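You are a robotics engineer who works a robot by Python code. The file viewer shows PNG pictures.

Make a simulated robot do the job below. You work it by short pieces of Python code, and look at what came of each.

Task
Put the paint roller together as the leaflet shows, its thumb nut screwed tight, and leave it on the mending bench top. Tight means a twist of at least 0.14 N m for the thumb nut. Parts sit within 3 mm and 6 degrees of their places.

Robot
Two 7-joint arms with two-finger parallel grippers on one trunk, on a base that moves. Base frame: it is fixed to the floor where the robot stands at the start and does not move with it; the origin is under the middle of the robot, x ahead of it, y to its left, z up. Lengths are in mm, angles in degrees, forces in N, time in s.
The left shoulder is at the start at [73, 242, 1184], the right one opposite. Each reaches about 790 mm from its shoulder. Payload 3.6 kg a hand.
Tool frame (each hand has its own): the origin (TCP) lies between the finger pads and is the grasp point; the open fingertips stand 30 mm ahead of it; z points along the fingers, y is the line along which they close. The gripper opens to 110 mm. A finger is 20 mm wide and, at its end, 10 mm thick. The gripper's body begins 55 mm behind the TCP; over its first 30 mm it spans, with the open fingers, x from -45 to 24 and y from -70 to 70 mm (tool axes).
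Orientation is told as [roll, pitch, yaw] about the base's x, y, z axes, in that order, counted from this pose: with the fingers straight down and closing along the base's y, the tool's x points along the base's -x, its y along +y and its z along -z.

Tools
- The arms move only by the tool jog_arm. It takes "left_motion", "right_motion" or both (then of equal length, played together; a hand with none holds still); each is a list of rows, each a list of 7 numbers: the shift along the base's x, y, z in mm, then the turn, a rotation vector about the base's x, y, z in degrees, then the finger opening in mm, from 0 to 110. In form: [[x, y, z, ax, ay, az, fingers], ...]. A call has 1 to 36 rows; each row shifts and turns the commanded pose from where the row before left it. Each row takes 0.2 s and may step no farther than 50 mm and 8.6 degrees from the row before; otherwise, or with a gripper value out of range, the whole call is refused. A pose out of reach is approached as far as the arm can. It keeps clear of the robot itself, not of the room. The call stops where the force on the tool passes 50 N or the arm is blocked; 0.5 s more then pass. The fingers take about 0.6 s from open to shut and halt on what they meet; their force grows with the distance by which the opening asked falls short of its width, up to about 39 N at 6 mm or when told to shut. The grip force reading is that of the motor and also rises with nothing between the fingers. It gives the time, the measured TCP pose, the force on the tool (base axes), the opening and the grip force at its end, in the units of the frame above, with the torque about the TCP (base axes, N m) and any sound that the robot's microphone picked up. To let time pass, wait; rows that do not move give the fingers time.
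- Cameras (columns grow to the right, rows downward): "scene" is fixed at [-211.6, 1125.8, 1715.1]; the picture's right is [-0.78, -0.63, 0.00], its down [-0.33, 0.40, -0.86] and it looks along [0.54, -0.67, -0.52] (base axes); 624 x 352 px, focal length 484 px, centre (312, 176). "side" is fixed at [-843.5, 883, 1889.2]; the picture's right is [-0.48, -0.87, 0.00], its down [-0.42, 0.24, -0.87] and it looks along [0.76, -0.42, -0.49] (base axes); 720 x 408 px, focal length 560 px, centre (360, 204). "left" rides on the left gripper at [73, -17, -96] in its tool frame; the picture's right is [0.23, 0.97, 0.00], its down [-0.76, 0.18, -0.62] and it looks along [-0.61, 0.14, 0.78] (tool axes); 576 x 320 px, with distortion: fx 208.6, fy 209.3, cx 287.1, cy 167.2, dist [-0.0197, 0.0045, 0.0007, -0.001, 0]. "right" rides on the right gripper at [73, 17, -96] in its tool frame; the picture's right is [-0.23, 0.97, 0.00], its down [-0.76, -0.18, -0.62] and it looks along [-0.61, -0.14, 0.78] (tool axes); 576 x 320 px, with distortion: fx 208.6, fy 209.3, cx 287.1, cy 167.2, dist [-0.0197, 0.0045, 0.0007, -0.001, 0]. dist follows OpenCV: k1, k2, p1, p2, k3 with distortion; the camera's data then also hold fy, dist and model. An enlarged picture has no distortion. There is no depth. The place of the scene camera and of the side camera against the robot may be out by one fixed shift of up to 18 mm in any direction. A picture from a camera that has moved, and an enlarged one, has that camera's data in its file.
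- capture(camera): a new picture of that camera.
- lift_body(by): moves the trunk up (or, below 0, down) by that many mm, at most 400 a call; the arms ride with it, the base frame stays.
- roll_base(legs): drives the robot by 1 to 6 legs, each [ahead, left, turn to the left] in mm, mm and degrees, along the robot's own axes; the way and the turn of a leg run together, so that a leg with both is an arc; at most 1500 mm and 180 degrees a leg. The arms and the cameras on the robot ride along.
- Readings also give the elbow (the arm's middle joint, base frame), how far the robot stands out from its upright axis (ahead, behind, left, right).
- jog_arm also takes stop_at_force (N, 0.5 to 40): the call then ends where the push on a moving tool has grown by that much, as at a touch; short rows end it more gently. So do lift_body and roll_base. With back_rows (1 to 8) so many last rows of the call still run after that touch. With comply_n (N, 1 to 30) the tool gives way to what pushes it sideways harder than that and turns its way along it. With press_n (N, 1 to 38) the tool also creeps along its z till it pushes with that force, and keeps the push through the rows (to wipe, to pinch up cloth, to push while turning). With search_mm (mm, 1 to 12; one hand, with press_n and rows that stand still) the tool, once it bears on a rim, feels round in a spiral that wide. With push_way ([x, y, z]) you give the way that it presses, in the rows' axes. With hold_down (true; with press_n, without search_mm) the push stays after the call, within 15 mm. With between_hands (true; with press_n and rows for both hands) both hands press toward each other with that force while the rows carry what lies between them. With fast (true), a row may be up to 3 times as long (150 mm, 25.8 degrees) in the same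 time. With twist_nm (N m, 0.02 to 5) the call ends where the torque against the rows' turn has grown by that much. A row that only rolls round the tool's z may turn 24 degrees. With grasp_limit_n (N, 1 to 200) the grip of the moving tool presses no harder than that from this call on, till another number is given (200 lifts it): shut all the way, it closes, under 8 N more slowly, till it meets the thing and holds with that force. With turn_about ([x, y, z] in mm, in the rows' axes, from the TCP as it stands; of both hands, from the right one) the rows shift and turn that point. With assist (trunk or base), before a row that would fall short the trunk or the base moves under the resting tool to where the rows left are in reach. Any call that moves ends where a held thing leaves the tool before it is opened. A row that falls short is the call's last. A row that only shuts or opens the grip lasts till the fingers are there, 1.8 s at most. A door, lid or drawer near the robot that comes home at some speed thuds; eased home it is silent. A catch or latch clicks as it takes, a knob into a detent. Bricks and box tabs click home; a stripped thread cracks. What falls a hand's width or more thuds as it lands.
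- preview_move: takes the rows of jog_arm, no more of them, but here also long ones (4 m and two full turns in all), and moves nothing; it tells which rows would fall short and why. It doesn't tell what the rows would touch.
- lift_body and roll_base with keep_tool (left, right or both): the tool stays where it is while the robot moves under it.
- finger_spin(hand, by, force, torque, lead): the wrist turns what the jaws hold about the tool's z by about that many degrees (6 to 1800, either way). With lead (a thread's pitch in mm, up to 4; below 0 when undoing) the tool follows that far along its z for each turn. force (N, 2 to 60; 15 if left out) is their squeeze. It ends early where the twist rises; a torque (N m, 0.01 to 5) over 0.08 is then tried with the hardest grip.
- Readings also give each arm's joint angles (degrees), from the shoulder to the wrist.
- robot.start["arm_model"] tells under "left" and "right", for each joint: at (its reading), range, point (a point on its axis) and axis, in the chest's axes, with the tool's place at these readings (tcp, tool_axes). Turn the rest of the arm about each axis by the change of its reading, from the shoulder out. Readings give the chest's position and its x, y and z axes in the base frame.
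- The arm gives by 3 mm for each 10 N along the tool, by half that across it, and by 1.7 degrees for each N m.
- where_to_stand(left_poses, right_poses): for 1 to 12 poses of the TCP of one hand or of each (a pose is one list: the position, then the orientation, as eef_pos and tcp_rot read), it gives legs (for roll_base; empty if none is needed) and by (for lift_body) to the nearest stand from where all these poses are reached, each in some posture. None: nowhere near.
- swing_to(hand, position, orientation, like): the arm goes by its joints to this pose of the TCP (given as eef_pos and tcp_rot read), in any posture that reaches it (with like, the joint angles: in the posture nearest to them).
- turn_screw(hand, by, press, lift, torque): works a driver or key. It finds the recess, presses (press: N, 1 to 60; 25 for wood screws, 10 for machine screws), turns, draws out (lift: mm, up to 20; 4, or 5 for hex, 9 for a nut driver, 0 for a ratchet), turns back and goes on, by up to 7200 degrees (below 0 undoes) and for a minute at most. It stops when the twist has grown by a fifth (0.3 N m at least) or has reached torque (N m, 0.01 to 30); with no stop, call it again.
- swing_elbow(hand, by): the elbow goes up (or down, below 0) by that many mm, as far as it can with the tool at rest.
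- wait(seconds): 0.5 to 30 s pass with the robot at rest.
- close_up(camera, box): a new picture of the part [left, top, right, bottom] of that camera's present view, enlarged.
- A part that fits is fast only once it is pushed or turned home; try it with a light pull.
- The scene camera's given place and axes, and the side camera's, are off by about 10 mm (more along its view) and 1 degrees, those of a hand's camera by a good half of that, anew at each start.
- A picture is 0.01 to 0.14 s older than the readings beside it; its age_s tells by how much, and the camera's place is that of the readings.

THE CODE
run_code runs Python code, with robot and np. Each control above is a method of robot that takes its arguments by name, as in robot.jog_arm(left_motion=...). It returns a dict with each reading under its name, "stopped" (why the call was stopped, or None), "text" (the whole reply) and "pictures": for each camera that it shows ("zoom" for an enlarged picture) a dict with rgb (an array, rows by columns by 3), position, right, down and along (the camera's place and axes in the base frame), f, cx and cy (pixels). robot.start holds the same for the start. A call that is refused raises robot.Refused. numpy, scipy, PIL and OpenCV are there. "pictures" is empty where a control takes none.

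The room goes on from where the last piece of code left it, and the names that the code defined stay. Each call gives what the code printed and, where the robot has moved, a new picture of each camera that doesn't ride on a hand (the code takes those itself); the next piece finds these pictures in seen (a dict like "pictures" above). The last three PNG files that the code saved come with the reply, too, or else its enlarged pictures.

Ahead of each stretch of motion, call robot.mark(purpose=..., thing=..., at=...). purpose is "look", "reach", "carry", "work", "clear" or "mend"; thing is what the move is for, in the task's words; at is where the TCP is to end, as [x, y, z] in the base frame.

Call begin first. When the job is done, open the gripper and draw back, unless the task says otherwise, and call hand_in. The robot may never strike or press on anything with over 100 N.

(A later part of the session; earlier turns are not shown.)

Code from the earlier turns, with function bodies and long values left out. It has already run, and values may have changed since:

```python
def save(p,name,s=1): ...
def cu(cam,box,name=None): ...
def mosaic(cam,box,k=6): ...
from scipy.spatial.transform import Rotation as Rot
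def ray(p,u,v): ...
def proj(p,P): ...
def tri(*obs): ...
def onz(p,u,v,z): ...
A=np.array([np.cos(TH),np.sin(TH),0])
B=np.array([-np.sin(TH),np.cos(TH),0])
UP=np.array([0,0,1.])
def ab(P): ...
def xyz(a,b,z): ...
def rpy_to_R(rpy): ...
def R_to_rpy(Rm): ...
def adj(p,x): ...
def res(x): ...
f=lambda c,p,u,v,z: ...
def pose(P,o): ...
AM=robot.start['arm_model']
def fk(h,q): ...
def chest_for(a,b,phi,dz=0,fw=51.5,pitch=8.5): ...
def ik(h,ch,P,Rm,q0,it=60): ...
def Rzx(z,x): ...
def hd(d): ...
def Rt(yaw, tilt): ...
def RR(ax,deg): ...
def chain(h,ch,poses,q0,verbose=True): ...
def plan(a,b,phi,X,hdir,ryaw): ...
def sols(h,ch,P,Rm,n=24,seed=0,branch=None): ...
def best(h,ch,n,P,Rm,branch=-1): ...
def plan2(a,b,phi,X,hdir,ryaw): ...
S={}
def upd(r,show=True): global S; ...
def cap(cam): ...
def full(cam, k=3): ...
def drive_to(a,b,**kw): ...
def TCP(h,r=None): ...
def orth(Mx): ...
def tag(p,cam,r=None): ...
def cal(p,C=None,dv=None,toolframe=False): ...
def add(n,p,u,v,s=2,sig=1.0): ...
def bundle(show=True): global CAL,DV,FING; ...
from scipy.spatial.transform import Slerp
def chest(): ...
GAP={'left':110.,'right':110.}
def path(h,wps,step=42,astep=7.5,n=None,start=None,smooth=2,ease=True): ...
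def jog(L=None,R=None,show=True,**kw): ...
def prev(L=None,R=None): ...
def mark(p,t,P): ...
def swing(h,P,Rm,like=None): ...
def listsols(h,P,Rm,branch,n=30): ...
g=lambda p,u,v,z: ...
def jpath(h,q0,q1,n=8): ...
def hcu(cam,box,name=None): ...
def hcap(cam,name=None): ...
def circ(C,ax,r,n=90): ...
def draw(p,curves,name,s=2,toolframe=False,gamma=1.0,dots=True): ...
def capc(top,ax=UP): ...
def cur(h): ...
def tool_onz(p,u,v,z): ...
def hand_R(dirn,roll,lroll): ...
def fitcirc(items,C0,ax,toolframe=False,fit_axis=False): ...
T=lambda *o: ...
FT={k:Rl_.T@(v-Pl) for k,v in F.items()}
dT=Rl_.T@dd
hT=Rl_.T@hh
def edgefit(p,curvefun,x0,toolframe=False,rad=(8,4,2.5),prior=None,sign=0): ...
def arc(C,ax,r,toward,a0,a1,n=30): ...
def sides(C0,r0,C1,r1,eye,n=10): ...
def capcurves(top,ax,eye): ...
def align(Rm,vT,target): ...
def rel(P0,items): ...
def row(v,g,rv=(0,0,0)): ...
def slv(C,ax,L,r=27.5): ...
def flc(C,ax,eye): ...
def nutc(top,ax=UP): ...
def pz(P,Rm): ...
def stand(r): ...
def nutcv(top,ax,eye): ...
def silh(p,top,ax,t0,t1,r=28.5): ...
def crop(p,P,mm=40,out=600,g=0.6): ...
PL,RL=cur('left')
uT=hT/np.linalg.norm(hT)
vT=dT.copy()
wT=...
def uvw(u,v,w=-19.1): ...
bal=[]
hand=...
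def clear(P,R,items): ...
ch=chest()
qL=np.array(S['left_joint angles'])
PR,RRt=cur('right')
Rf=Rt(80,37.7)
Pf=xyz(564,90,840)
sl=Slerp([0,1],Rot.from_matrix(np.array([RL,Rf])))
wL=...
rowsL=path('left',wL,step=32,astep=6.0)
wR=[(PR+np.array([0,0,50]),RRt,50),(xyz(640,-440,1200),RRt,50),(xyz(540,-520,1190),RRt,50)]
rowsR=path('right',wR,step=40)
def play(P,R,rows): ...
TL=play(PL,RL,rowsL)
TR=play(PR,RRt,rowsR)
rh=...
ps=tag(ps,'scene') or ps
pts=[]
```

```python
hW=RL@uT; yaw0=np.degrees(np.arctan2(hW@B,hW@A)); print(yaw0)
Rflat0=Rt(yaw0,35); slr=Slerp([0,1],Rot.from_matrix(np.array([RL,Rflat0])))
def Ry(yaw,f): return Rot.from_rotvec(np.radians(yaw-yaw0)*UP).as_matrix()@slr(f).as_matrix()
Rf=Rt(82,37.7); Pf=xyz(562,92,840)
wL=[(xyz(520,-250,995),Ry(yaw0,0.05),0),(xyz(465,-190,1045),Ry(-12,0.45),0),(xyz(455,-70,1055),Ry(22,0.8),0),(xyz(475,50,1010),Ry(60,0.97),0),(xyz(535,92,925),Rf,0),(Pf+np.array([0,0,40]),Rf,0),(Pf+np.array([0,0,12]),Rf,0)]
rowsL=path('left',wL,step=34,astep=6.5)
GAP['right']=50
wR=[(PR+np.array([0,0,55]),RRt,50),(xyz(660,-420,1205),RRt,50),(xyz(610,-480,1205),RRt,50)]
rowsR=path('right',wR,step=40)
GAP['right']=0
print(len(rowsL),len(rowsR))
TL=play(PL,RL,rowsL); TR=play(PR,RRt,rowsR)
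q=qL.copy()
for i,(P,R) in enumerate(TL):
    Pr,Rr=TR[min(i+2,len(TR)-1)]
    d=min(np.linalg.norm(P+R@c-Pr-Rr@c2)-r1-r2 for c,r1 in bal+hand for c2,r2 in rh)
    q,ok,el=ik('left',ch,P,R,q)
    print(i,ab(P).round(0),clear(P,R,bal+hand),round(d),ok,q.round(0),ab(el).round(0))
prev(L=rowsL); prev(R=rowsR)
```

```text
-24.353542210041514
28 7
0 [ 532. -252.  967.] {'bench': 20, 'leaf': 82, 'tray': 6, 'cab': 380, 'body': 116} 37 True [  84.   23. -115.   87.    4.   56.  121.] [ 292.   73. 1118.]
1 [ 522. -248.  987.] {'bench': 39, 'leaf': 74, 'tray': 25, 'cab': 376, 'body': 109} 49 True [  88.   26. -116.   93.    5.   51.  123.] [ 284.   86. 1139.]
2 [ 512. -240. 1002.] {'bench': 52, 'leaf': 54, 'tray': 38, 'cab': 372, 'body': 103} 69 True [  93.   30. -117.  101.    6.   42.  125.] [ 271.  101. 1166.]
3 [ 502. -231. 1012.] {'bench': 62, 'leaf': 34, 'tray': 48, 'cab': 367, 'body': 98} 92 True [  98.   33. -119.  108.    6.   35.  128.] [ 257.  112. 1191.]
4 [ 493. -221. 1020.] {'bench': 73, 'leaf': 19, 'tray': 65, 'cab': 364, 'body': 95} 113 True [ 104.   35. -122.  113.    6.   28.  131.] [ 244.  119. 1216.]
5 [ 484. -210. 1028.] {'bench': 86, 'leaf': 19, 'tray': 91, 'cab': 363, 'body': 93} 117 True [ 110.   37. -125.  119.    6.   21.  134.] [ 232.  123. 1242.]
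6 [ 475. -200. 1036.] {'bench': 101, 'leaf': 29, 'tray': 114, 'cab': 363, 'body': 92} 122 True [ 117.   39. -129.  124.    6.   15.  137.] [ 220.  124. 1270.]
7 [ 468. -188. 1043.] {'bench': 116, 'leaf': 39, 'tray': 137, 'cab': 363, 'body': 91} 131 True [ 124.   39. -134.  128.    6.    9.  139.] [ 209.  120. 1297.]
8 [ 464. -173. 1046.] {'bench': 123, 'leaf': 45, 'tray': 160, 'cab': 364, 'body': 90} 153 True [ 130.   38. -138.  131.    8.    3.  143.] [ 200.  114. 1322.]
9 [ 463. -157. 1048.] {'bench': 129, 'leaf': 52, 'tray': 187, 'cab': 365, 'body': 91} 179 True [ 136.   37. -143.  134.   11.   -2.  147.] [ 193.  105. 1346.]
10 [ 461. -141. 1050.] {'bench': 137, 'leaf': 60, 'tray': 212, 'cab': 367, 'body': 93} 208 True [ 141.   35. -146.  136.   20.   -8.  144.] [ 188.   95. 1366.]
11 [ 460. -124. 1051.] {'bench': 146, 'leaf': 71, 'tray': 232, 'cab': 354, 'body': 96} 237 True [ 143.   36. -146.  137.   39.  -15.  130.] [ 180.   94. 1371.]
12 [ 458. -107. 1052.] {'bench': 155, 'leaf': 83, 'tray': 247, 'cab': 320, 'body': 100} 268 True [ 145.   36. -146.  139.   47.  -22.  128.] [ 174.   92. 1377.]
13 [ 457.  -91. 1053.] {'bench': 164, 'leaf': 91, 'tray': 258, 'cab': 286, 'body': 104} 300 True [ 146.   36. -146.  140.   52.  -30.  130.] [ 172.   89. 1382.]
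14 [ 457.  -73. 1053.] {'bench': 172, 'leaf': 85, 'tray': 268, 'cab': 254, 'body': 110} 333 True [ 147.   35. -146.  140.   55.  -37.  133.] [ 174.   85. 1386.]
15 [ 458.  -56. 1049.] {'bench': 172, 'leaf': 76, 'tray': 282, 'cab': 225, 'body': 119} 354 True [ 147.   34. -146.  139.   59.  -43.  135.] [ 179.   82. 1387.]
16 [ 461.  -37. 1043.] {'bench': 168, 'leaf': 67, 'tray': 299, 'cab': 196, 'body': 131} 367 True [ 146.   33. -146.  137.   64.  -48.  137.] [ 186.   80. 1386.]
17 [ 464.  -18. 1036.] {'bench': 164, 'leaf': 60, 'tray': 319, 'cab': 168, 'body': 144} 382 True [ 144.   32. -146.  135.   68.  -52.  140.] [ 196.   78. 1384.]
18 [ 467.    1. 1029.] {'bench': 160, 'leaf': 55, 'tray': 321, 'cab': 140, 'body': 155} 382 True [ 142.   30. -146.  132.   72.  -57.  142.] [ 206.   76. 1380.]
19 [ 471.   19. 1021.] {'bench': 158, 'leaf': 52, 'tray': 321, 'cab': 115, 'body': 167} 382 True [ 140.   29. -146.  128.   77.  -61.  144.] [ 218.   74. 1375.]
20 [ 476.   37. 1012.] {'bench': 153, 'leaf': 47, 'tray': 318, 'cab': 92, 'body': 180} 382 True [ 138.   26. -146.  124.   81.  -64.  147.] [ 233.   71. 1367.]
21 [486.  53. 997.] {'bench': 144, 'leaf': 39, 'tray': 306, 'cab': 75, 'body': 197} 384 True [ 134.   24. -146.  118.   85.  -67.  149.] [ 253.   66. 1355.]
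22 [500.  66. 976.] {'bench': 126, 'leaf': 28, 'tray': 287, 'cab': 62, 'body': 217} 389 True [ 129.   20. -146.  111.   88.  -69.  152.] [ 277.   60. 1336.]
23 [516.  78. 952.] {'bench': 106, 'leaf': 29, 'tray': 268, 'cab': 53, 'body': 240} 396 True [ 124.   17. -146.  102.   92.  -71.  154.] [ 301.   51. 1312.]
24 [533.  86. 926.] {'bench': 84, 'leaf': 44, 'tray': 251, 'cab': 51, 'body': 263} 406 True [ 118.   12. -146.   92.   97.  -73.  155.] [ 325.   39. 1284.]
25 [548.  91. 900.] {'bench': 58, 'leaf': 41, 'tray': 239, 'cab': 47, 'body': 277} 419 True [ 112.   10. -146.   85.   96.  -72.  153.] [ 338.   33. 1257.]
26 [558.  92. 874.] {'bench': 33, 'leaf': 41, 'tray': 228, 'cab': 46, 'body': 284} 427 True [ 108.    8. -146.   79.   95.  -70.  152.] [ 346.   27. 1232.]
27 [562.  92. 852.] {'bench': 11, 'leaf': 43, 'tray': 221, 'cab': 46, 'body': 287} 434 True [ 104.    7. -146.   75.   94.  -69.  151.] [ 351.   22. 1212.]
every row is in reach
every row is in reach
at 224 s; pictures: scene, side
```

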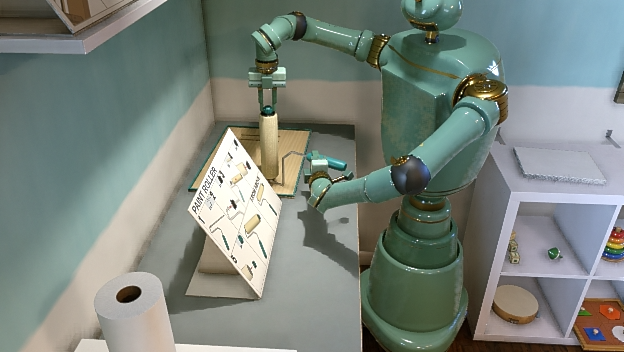

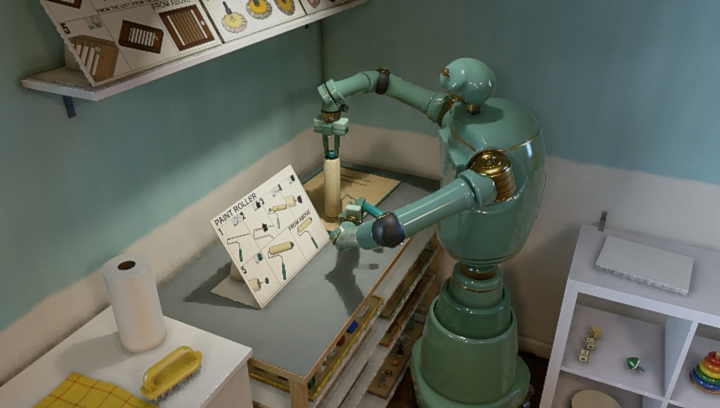

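```python
Rf=Rt(82,37.7); Pf=xyz(562,95,840)
wL=[(xyz(505,-255,1005),Ry(yaw0,0.0),0),(xyz(445,-195,1045),Ry(-5,0.12),0),(xyz(440,-65,1045),Ry(35,0.3),0),(xyz(470,65,1010),Ry(72,0.55),0),(xyz(530,97,925),Ry(82,0.92),0),(Pf+np.array([0,0,40]),Rf,0),(Pf+np.array([0,0,14]),Rf,0)]
rowsL=path('left',wL,step=34,astep=6.5)
print(len(rowsL),len(rowsR))
TL=play(PL,RL,rowsL)
q=qL.copy()
for i,(P,R) in enumerate(TL):
    Pr,Rr=TR[min(i+3,len(TR)-1)]
    d=min(np.linalg.norm(P+R@c-Pr-Rr@c2)-r1-r2 for c,r1 in bal+hand for c2,r2 in rh)
    q,ok,el=ik('left',ch,P,R,q)
    print(i,ab(P).round(0),clear(P,R,bal+hand),round(d),ok,q.round(0),ab(el).round(0))
print(robot.preview_move(left_motion=rowsL)['text'])
```

```text
28 7
0 [ 530. -254.  967.] {'bench': 20, 'leaf': 86, 'tray': 6, 'cab': 382, 'body': 112} 62 True [  83.   23. -115.   87.    5.   56.  121.] [ 291.   72. 1114.]
1 [ 515. -251.  988.] {'bench': 41, 'leaf': 86, 'tray': 27, 'cab': 380, 'body': 101} 76 True [  85.   26. -115.   94.    6.   53.  122.] [ 279.   87. 1128.]
2 [ 498. -243. 1007.] {'bench': 59, 'leaf': 75, 'tray': 45, 'cab': 373, 'body': 88} 98 True [  88.   32. -114.  103.    9.   46.  123.] [ 257.  106. 1142.]
3 [ 480. -230. 1022.] {'bench': 73, 'leaf': 53, 'tray': 59, 'cab': 365, 'body': 76} 134 True [  90.   39. -114.  112.   13.   35.  123.] [ 225.  126. 1154.]
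4 [ 464. -213. 1033.] {'bench': 84, 'leaf': 44, 'tray': 72, 'cab': 356, 'body': 69} 158 True [  91.   46. -113.  121.   16.   26.  124.] [ 190.  141. 1163.]
5 [ 452. -195. 1041.] {'bench': 93, 'leaf': 52, 'tray': 99, 'cab': 348, 'body': 67} 182 True [  92.   53. -112.  127.   18.   18.  123.] [ 157.  150. 1168.]
6 [ 446. -176. 1045.] {'bench': 95, 'leaf': 58, 'tray': 129, 'cab': 343, 'body': 71} 211 True [  91.   58. -110.  131.   21.   11.  124.] [ 129.  155. 1170.]
7 [ 444. -157. 1045.] {'bench': 95, 'leaf': 62, 'tray': 159, 'cab': 340, 'body': 79} 242 True [  90.   62. -108.  134.   24.    4.  125.] [ 105.  157. 1169.]
8 [ 443. -138. 1045.] {'bench': 95, 'leaf': 67, 'tray': 190, 'cab': 339, 'body': 83} 275 True [  86.   66. -103.  137.   26.   -4.  126.] [  84.  156. 1164.]
9 [ 442. -119. 1045.] {'bench': 96, 'leaf': 74, 'tray': 224, 'cab': 339, 'body': 88} 308 True [ 82.  69. -97. 139.  26. -11. 129.] [  66.  155. 1160.]
10 [ 442. -100. 1045.] {'bench': 98, 'leaf': 84, 'tray': 260, 'cab': 340, 'body': 94} 341 True [ 78.  71. -92. 141.  25. -18. 133.] [  52.  153. 1156.]
11 [ 442.  -80. 1045.] {'bench': 101, 'leaf': 95, 'tray': 295, 'cab': 303, 'body': 101} 375 True [ 75.  73. -89. 143.  23. -25. 138.] [  42.  151. 1155.]
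12 [ 443.  -61. 1043.] {'bench': 102, 'leaf': 106, 'tray': 305, 'cab': 265, 'body': 110} 408 False [ 74.  74. -87. 143.  23. -33. 143.] [  38.  151. 1155.]
13 [ 446.  -42. 1039.] {'bench': 98, 'leaf': 116, 'tray': 311, 'cab': 231, 'body': 122} 411 True [ 75.  73. -87. 143.  27. -41. 145.] [  41.  151. 1158.]
14 [ 450.  -23. 1034.] {'bench': 96, 'leaf': 126, 'tray': 312, 'cab': 199, 'body': 135} 414 True [ 76.  72. -87. 142.  32. -49. 147.] [  47.  152. 1158.]
15 [ 454.   -4. 1029.] {'bench': 94, 'leaf': 131, 'tray': 312, 'cab': 168, 'body': 150} 418 True [ 78.  71. -87. 141.  36. -57. 150.] [  56.  154. 1158.]
16 [ 459.   15. 1024.] {'bench': 93, 'leaf': 128, 'tray': 312, 'cab': 139, 'body': 166} 422 True [ 79.  69. -87. 139.  40. -65. 153.] [  67.  155. 1157.]
17 [ 464.   34. 1018.] {'bench': 94, 'leaf': 126, 'tray': 313, 'cab': 113, 'body': 171} 429 True [ 79.  66. -87. 137.  43. -73. 156.] [  80.  155. 1155.]
18 [ 469.   51. 1012.] {'bench': 94, 'leaf': 125, 'tray': 314, 'cab': 91, 'body': 176} 435 True [ 80.  63. -87. 134.  47. -81. 159.] [  96.  155. 1152.]
19 [ 476.   64. 1002.] {'bench': 92, 'leaf': 117, 'tray': 312, 'cab': 75, 'body': 184} 442 True [ 80.  60. -87. 130.  52. -88. 160.] [ 115.  154. 1149.]
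20 [486.  73. 988.] {'bench': 89, 'leaf': 99, 'tray': 308, 'cab': 65, 'body': 197} 438 True [ 82.  56. -89. 125.  58. -92. 159.] [ 138.  151. 1148.]
21 [497.  79. 973.] {'bench': 82, 'leaf': 81, 'tray': 301, 'cab': 58, 'body': 211} 431 True [ 83.  51. -90. 119.  64. -97. 158.] [ 163.  146. 1147.]
22 [508.  85. 958.] {'bench': 75, 'leaf': 68, 'tray': 288, 'cab': 52, 'body': 226} 426 True [  84.   46.  -91.  112.   69. -101.  157.] [ 188.  138. 1144.]
23 [519.  90. 941.] {'bench': 68, 'leaf': 58, 'tray': 276, 'cab': 48, 'body': 243} 424 True [  84.   41.  -93.  105.   73. -105.  156.] [ 214.  128. 1141.]
24 [532.  94. 922.] {'bench': 60, 'leaf': 52, 'tray': 262, 'cab': 45, 'body': 263} 424 True [  84.   35.  -94.   96.   77. -108.  154.] [ 242.  113. 1136.]
25 [546.  95. 899.] {'bench': 49, 'leaf': 45, 'tray': 245, 'cab': 43, 'body': 276} 427 True [  83.   30.  -96.   87.   77. -108.  152.] [ 265.   96. 1125.]
26 [557.  95. 876.] {'bench': 34, 'leaf': 44, 'tray': 232, 'cab': 43, 'body': 286} 430 True [  81.   25.  -97.   79.   76. -107.  149.] [ 283.   79. 1113.]
27 [562.  95. 854.] {'bench': 13, 'leaf': 46, 'tray': 224, 'cab': 43, 'body': 290} 436 True [  79.   23.  -98.   75.   73. -103.  147.] [ 288.   69. 1102.]
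every row is in reach
at 224 s; pictures: scene, side
```

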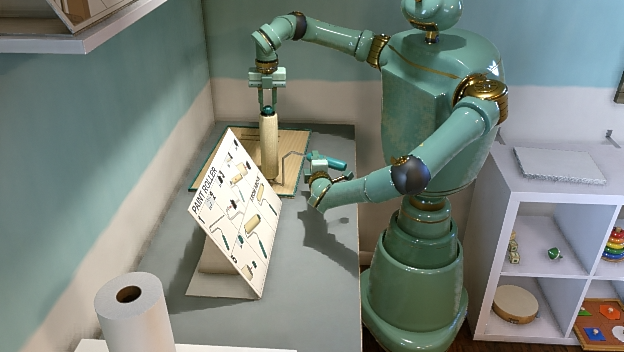

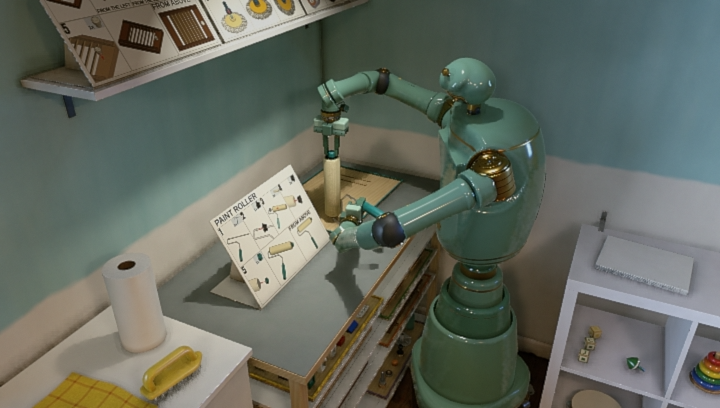

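```python
PR,RRt=cur('right')
GAP['right']=50
wR=[(PR+np.array([0,0,55]),RRt,50),(xyz(660,-420,1205),RRt,50),(xyz(610,-480,1205),RRt,50)]
rowsR=[[0,0,0,0,0,0,50]]+path('right',wR,step=40,start=(PR,RRt))
mark('clear','thumb nut',wR[-1][0])
r=jog(R=rowsR)
pL=hcu('left',[115,135,211,188],'nutL.png')
c=robot.close_up(camera='scene',box=[190,95,370,205]); save(c['pictures']['zoom'],'nutS.png',2)
c=robot.close_up(camera='side',box=[130,280,400,408]); save(c['pictures']['zoom'],'g1.png',2)
```

```text
t 226.8 stopped: None
l [ 540.9 -254.1  947.3] rot [-91.0, -0.8, 45.6] F [-1.3, -0.4, -1.8] T [0.06, -0.01, 0.03] gap 31.2 grip 39.1 
   q [  81.   20. -115.   81.    3.   59.  119.] elb [ 298.5   61.6 1099.9]
r [ 611.1 -480.9 1204.1] rot [-1.4, 1.2, 133.3] F [-0.1, -0.6, -0.3] T [-0.05, 0.02, -0.01] gap 49.5 grip 0.1 
   q [ 164.   62. -128.  122.  164. -119.   24.] elb [ 543.8 -756.2 1349.6]
base [ 153.4 -396.9] phi 30.3 out [529.0, 328.0, 398.0, 580.0] chest [ 197.3 -373.5 1204. ]
right joints allow a turn about the tool's z of: [150.0, -190.0]
at 227 s; pictures: scene, side, nutL.png, nutS.png, g1.png
```

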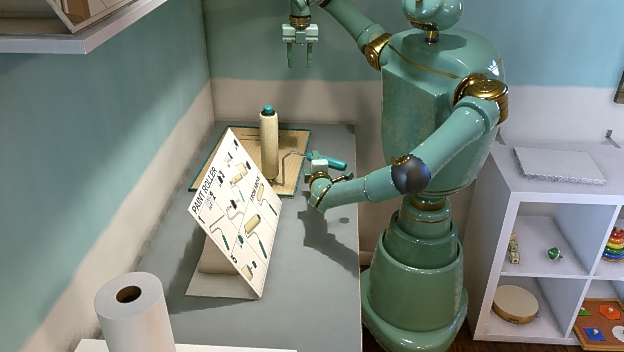

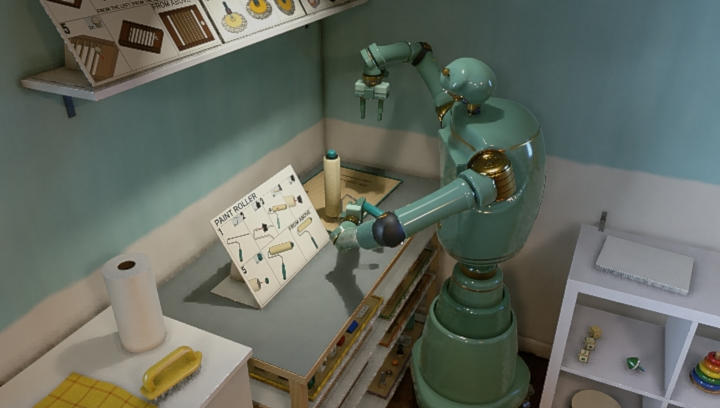

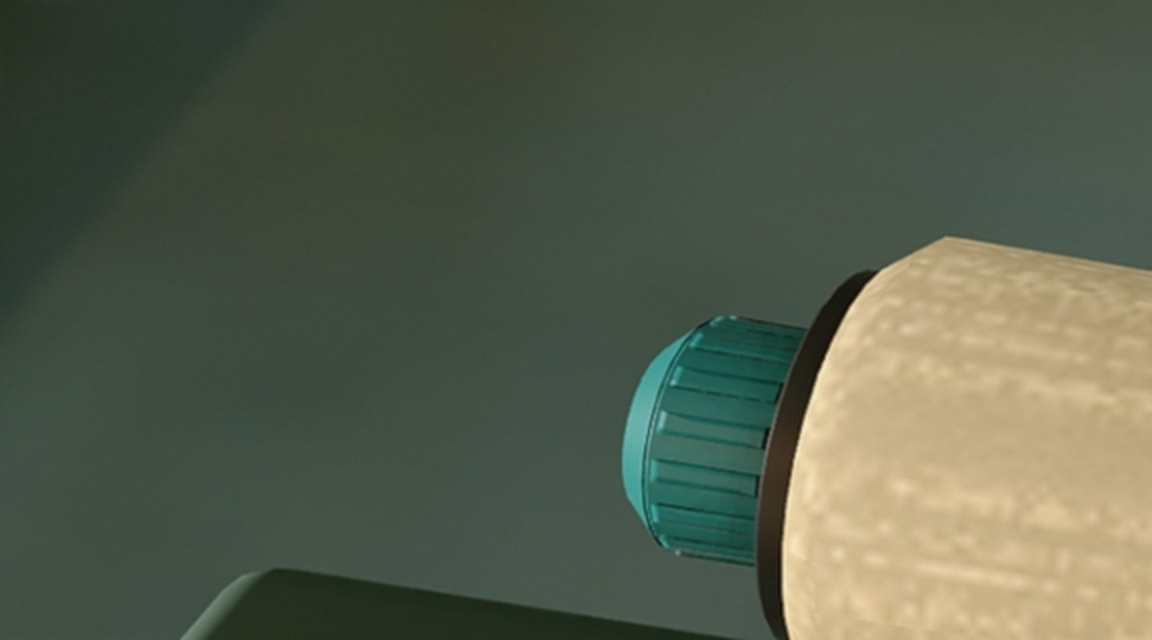

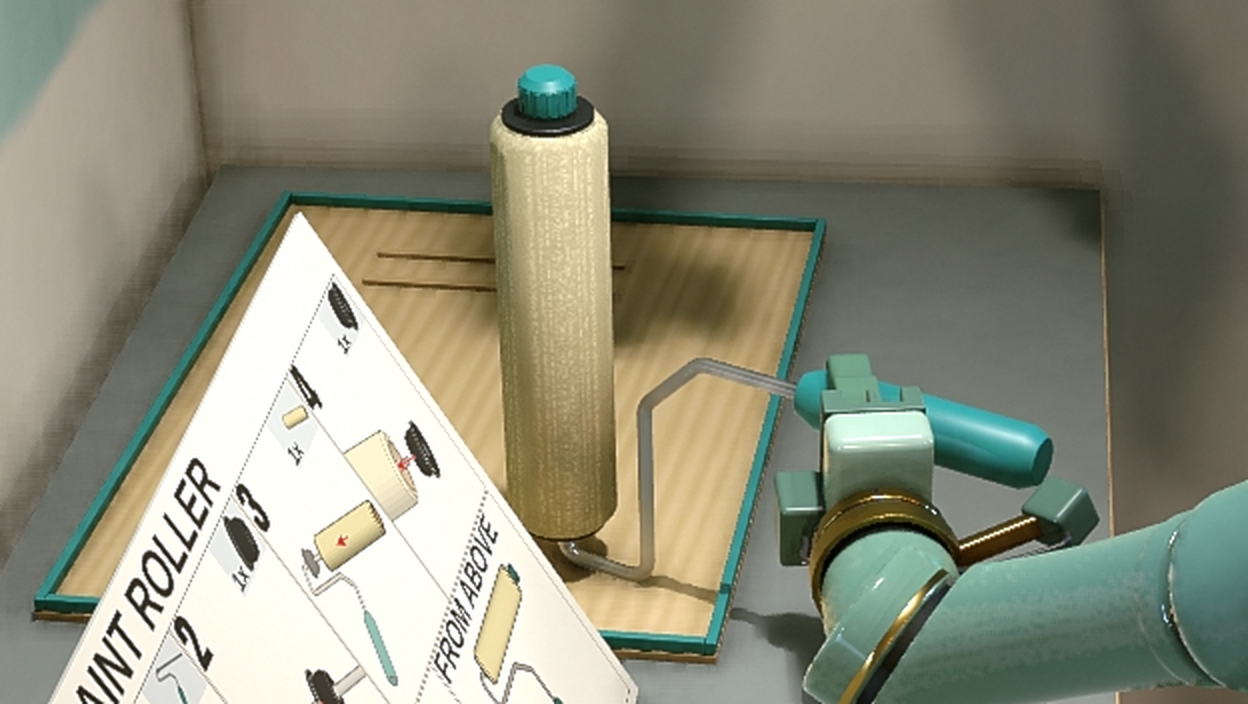

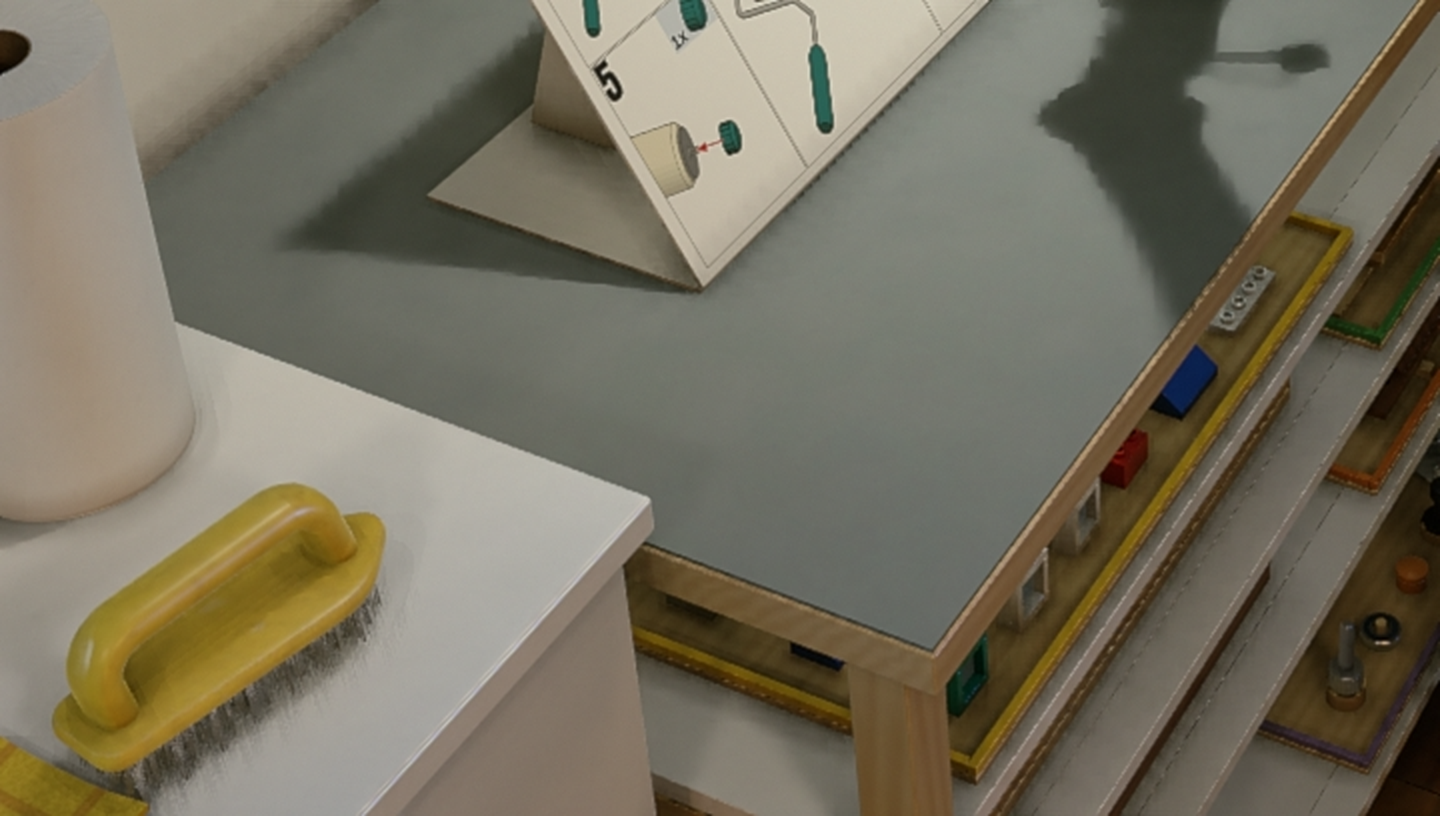

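```python
pD=c['pictures']['zoom']; pD=tag(pD,'side') or pD
qD=cal(pD); qS=cal(ps)
try:
    print('bench corner',ab(onz(qD,(466,326),800)).round(0),'leaf corner',ab(onz(qD,(351,145),800)).round(0),ab(onz(qS,(275,249),800)).round(0),'leaf back',ab(onz(qD,(215,97),800)).round(0))
    for z in [850,880,900,920]: print(z,ab(onz(qD,(325,248.5),z)).round(0),ab(onz(qS,(344,349),z)).round(0))
except Exception as e: print(e)
PL,RL=cur('left')
wL=[(xyz(505,-255,1005),Ry(yaw0,0.0),0),(xyz(450,-195,1045),Ry(-5,0.12),0),(xyz(478,-65,1035),Ry(35,0.3),0),(xyz(495,65,1000),Ry(72,0.55),0),(xyz(535,97,925),Ry(82,0.92),0),(Pf+np.array([0,0,45]),Rf,0),(Pf+np.array([0,0,18]),Rf,0)]
rowsL=path('left',wL,step=32,astep=6.3)
TL=play(PL,RL,rowsL); q=qL.copy()
for i,(P,R) in enumerate(TL):
    q,ok,el=ik('left',ch,P,R,q)
    print(i,ab(P).round(0),clear(P,R,bal+hand),ok,q.round(0))
prev(L=rowsL)
```

```text
onz() missing 1 required positional argument: 'z'
0 [ 530. -254.  966.] {'bench': 19, 'leaf': 86, 'tray': 5, 'cab': 382, 'body': 113} True [  83.   23. -115.   87.    4.   56.  120.]
1 [ 516. -252.  986.] {'bench': 39, 'leaf': 86, 'tray': 25, 'cab': 380, 'body': 102} True [  85.   26. -115.   93.    6.   53.  122.]
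2 [ 501. -245. 1005.] {'bench': 58, 'leaf': 79, 'tray': 44, 'cab': 375, 'body': 90} True [  88.   31. -114.  101.    8.   48.  123.]
3 [ 485. -233. 1019.] {'bench': 70, 'leaf': 56, 'tray': 56, 'cab': 367, 'body': 79} True [  90.   38. -114.  110.   12.   37.  123.]
4 [ 471. -217. 1031.] {'bench': 81, 'leaf': 42, 'tray': 68, 'cab': 358, 'body': 73} True [  91.   44. -113.  118.   15.   28.  124.]
5 [ 460. -200. 1039.] {'bench': 90, 'leaf': 44, 'tray': 91, 'cab': 350, 'body': 71} True [  92.   50. -112.  124.   18.   20.  124.]
6 [ 456. -182. 1042.] {'bench': 93, 'leaf': 48, 'tray': 118, 'cab': 344, 'body': 76} True [  91.   55. -111.  129.   20.   13.  124.]
7 [ 457. -164. 1043.] {'bench': 92, 'leaf': 48, 'tray': 148, 'cab': 339, 'body': 85} True [  90.   59. -108.  131.   23.    6.  125.]
8 [ 461. -145. 1042.] {'bench': 91, 'leaf': 47, 'tray': 176, 'cab': 336, 'body': 91} True [  87.   61. -104.  133.   25.   -1.  126.]
9 [ 465. -127. 1040.] {'bench': 90, 'leaf': 49, 'tray': 207, 'cab': 335, 'body': 98} True [ 83.  64. -99. 134.  27.  -8. 128.]
10 [ 469. -108. 1039.] {'bench': 91, 'leaf': 52, 'tray': 241, 'cab': 334, 'body': 105} True [ 79.  65. -94. 135.  26. -15. 131.]
11 [ 473.  -90. 1037.] {'bench': 92, 'leaf': 58, 'tray': 272, 'cab': 322, 'body': 114} True [ 76.  66. -90. 136.  25. -23. 135.]
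12 [ 476.  -71. 1035.] {'bench': 93, 'leaf': 66, 'tray': 281, 'cab': 285, 'body': 123} True [ 74.  67. -87. 137.  24. -30. 140.]
13 [ 480.  -53. 1032.] {'bench': 91, 'leaf': 74, 'tray': 285, 'cab': 250, 'body': 134} True [ 74.  67. -86. 137.  26. -37. 143.]
14 [ 482.  -34. 1027.] {'bench': 87, 'leaf': 85, 'tray': 288, 'cab': 218, 'body': 146} True [ 75.  66. -86. 137.  30. -45. 145.]
15 [ 485.  -16. 1022.] {'bench': 85, 'leaf': 97, 'tray': 288, 'cab': 187, 'body': 159} True [ 76.  65. -86. 136.  33. -52. 148.]
16 [ 487.    2. 1017.] {'bench': 83, 'leaf': 98, 'tray': 290, 'cab': 158, 'body': 173} True [ 77.  64. -87. 135.  37. -60. 150.]
17 [ 490.   21. 1012.] {'bench': 83, 'leaf': 97, 'tray': 293, 'cab': 132, 'body': 177} True [ 78.  63. -87. 133.  40. -67. 153.]
18 [ 492.   39. 1007.] {'bench': 84, 'leaf': 97, 'tray': 297, 'cab': 107, 'body': 182} True [ 79.  61. -87. 131.  44. -74. 156.]
19 [ 496.   54. 1000.] {'bench': 84, 'leaf': 98, 'tray': 299, 'cab': 87, 'body': 187} True [ 79.  58. -86. 128.  47. -82. 159.]
20 [500.  66. 991.] {'bench': 83, 'leaf': 90, 'tray': 299, 'cab': 73, 'body': 197} True [ 80.  55. -87. 125.  52. -87. 159.]
21 [507.  74. 979.] {'bench': 81, 'leaf': 77, 'tray': 297, 'cab': 64, 'body': 208} True [ 82.  52. -88. 120.  58. -92. 158.]
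22 [514.  80. 966.] {'bench': 76, 'leaf': 65, 'tray': 291, 'cab': 58, 'body': 220} True [ 83.  48. -90. 115.  63. -97. 157.]
23 [521.  85. 953.] {'bench': 71, 'leaf': 57, 'tray': 281, 'cab': 52, 'body': 234} True [  83.   44.  -91.  109.   69. -101.  156.]
24 [528.  90. 939.] {'bench': 66, 'leaf': 52, 'tray': 272, 'cab': 47, 'body': 249} True [  84.   40.  -92.  102.   73. -104.  155.]
25 [538.  94. 922.] {'bench': 59, 'leaf': 49, 'tray': 260, 'cab': 45, 'body': 266} True [  84.   35.  -94.   94.   77. -107.  154.]
26 [549.  95. 901.] {'bench': 51, 'leaf': 45, 'tray': 245, 'cab': 43, 'body': 278} True [  83.   29.  -95.   86.   77. -108.  151.]
27 [558.  95. 878.] {'bench': 37, 'leaf': 44, 'tray': 233, 'cab': 43, 'body': 287} True [  81.   25.  -97.   79.   76. -107.  149.]
28 [562.  95. 858.] {'bench': 17, 'leaf': 46, 'tray': 225, 'cab': 43, 'body': 290} True [  79.   23.  -97.   76.   73. -104.  147.]
every row is in reach
at 227 s; pictures: scene, side
```

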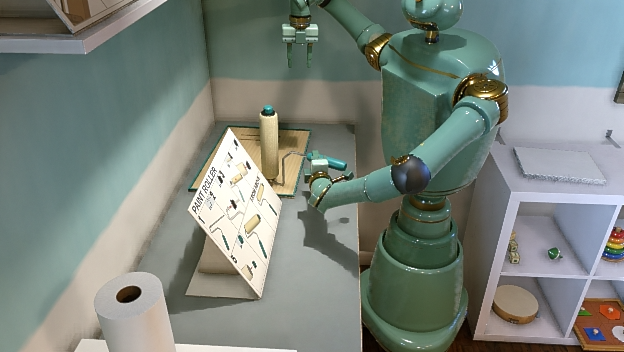

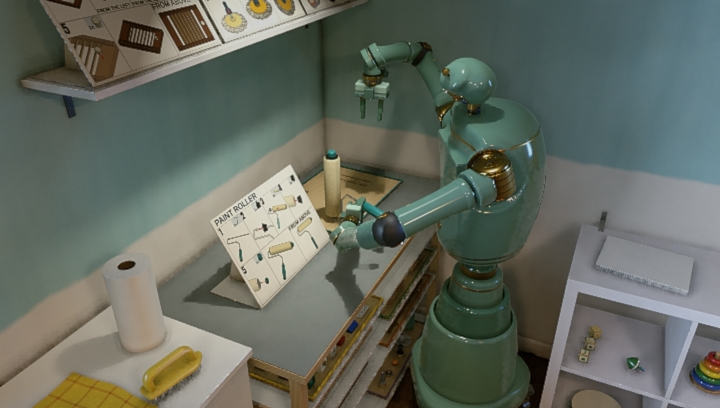

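```python
print('bench corner',ab(onz(qD,466,326,800)).round(0),'leaf corner',ab(onz(qD,351,145,800)).round(0),ab(onz(qS,275,249,800)).round(0),'leaf back',ab(onz(qD,215,97,800)).round(0))
Pc_,e_=tri((qD,325,248.5),(qS,344,349)); print('cabinet',ab(Pc_).round(0),e_)
```

```text
bench corner [399. 357. 800.] leaf corner [651. 186. 800.] [650. 185. 800.] leaf back [842. 184. 800.]
cabinet [541. 379. 857.] [0.3, 0.3]
at 227 s; pictures: none, as the robot has not moved
```

```python
mark('carry','paint roller',Pf)
r=jog(L=rowsL)
c=robot.close_up(camera='scene',box=[180,200,400,352]); s50=tag(c['pictures']['zoom'],'scene')
c=robot.close_up(camera='side',box=[190,240,400,380]); d50=tag(c['pictures']['zoom'],'side')
P,R=cur('left')
axl=[np.array([P+R@uvw(184,v) for v in np.linspace(-130,141,40)]),np.array([P+R@uvw(u,0) for u in np.linspace(-91,95,30)])]
draw(s50,axl,'g1.png'); draw(d50,axl,'g2.png')
l50=hcap('left','g3.png') if False else robot.capture(camera='left')['pictures']['left']; save(l50,'g3.png',2)
```

```text
t 233.2 stopped: None
l [564.5  95.4 858.3] rot [0.3, -37.3, 117.0] F [0.9, -0.1, -4.6] T [-0.22, -0.12, 0.02] gap 31.1 grip 38.9 
   q [  79.   23.  -97.   75.   74. -104.  146.] elb [ 290.1   70.5 1105.3]
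r [ 611.4 -481.7 1204.2] rot [-1.4, 1.2, 133.5] F [0.3, 0.4, 0.0] T [-0.01, 0.0, -0.01] gap 49.5 grip 0.1 
   q [ 163.   62. -127.  121.  164. -119.   24.] elb [ 543.8 -756.2 1349.6]
base [ 153.4 -396.9] phi 30.3 out [637.0, 328.0, 406.0, 580.0] chest [ 197.4 -373.  1204.2]
left joints allow a turn about the tool's z of: [320.0, -30.0]
at 233 s; pictures: scene, side, g1.png, g2.png, g3.png
```

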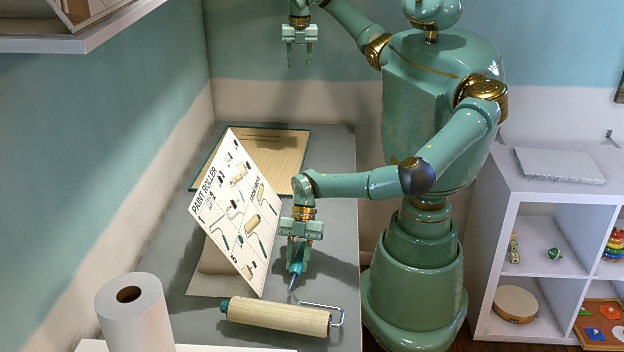

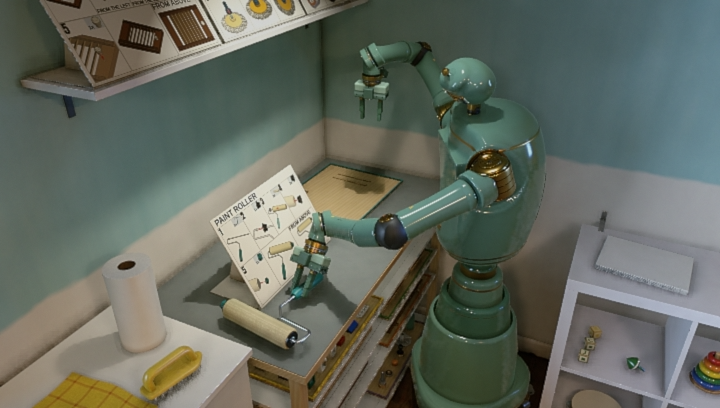

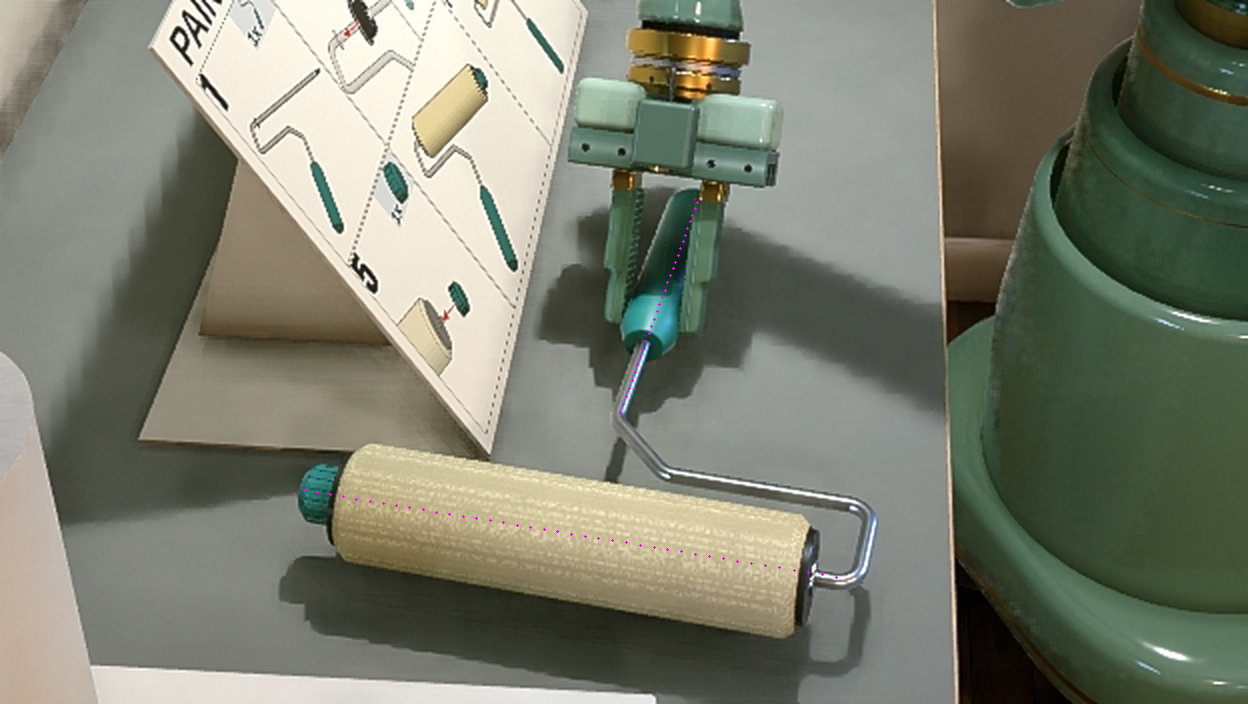

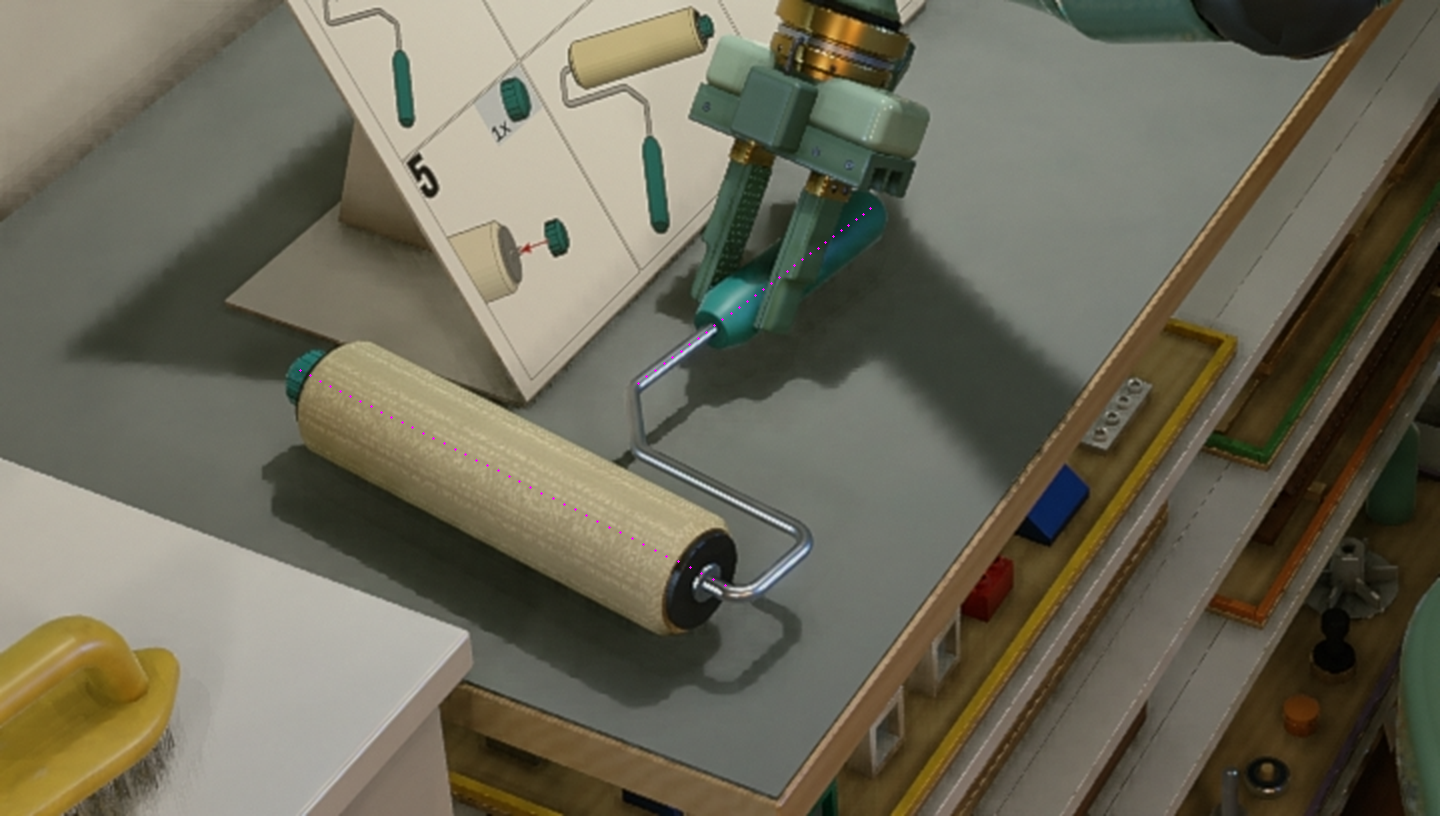

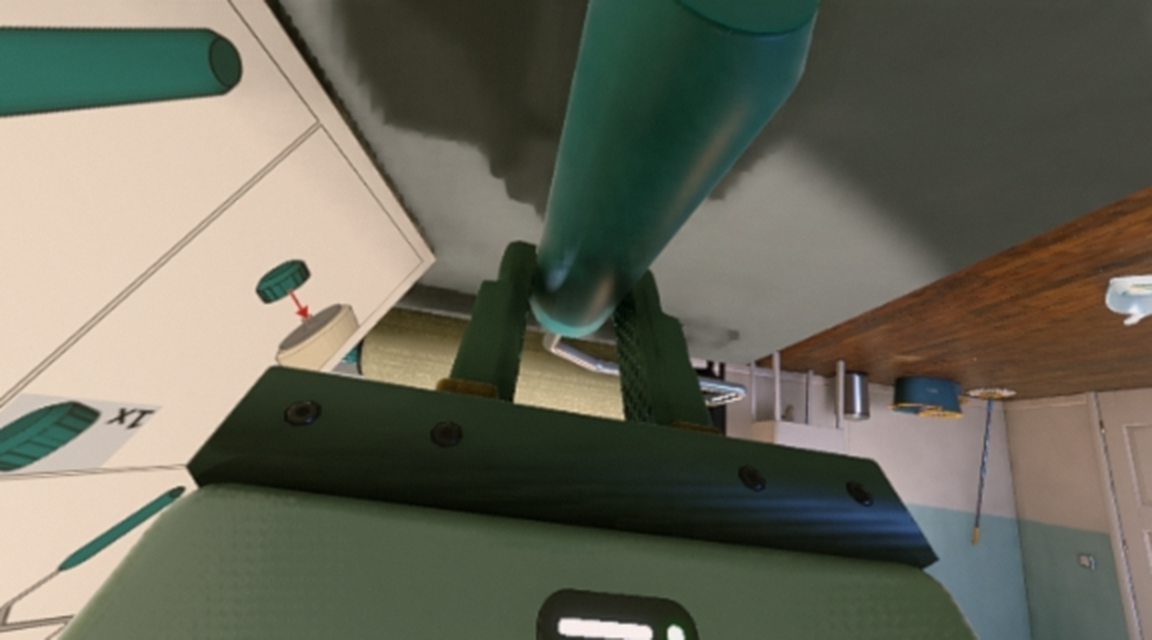

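```python
P,R=cur('left')
mark('carry','paint roller',P+np.array([0,0,-19]))
rows=[[0,0,-5,0,0,0,0]]*2+[[0,0,-2.5,0,0,0,0]]*7
r=jog(L=rows,stop_at_force=4)
print(r.get('left_mean force'))
c=robot.close_up(camera='side',box=[210,270,340,370]); d51=tag(c['pictures']['zoom'],'side'); save(d51,'g2.png',2)
```

```text
t 235.1 stopped: stopped in row 7 (left hand): the force on the tool changed by as much as was asked; the commanded pose now lies on the row's line, as far along as the tool got
l [562.   94.2 840.4] rot [0.0, -37.8, 117.1] F [0.0, 0.0, -3.1] T [-0.1, 0.01, 0.02] gap 31.2 grip 38.3 
   q [  77.   22.  -98.   73.   71. -102.  146.] elb [ 288.6   64.7 1091.7]
r [ 611.4 -481.9 1204.1] rot [-1.4, 1.2, 133.5] F [-0.1, -0.7, 1.0] T [0.03, -0.02, 0.05] gap 49.5 grip 0.0 
   q [ 163.   62. -127.  121.  164. -119.   24.] elb [ 543.8 -756.2 1349.6]
base [ 153.4 -396.9] phi 30.3 out [635.0, 328.0, 402.0, 580.0] chest [ 197.4 -373.3 1204.2]
left joints allow a turn about the tool's z of: [320.0, -30.0]
stopped in row 7 (left hand): the force on the tool changed by as much as was asked; the commanded pose now lies on the row's line, as far along as the tool got
None
at 235 s; pictures: scene, side, g2.png
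```

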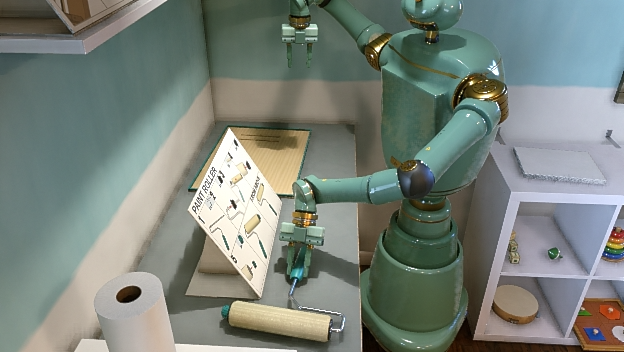

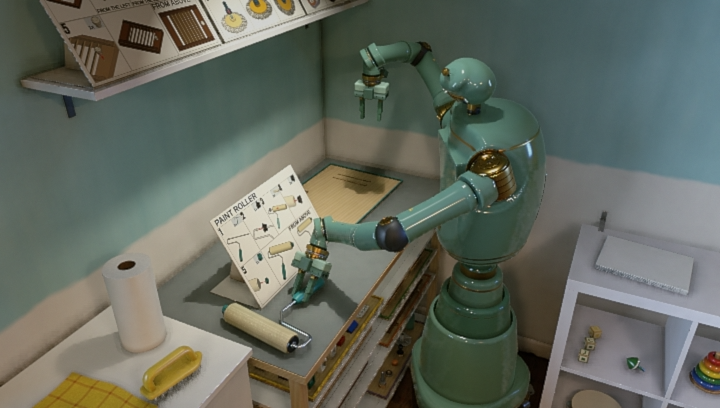

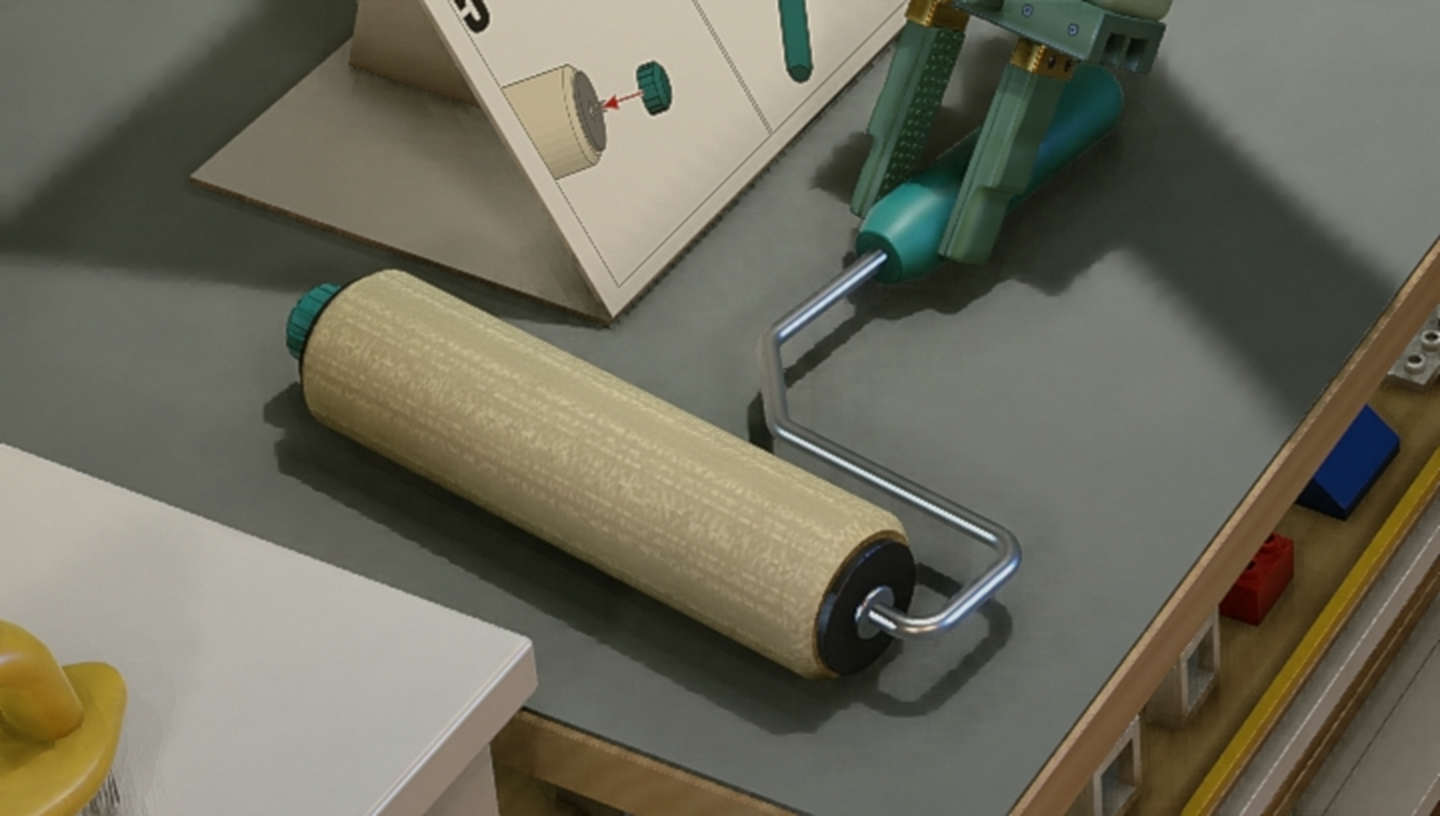

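```python
P,R=cur('left')
GAP['left']=60
Pe=xyz(490,10,1000)
rows=[[0,0,0,0,0,0,60]]+path('left',[(P-R[:,2]*25+np.array([0,0,30]),R,60),(Pe,R,60)],step=38)
mark('clear','paint roller',Pe)
r=jog(L=rows)
c=robot.close_up(camera='side',box=[210,270,340,370]); d52=tag(c['pictures']['zoom'],'side'); save(d52,'g1.png',2)
c=robot.close_up(camera='scene',box=[205,245,365,350]); s52=tag(c['pictures']['zoom'],'scene'); save(s52,'g2.png',2)
l52=robot.capture(camera='left')['pictures']['left']; save(l52,'g3.png',2)
```

```text
t 237.5 stopped: None
l [ 490.6   10.4 1001. ] rot [0.1, -37.8, 116.8] F [-1.5, 0.7, 0.1] T [0.0, 0.04, -0.02] gap 60.1 grip 0.0 
   q [ 121.   20. -128.  111.  107. -101.  172.] elb [ 296.5   59.9 1310.1]
r [ 610.4 -481.7 1203.8] rot [-1.4, 1.2, 133.5] F [0.0, 0.0, 0.2] T [0.0, 0.05, 0.03] gap 49.5 grip 0.1 
   q [ 163.   62. -127.  122.  164. -119.   24.] elb [ 542.8 -756.3 1347.9]
base [ 153.3 -396.9] phi 30.3 out [542.0, 328.0, 395.0, 580.0] chest [ 196.6 -372.2 1204.9]
left joints allow a turn about the tool's z of: [360.0, 0.0]
at 238 s; pictures: scene, side, g1.png, g2.png, g3.png
```

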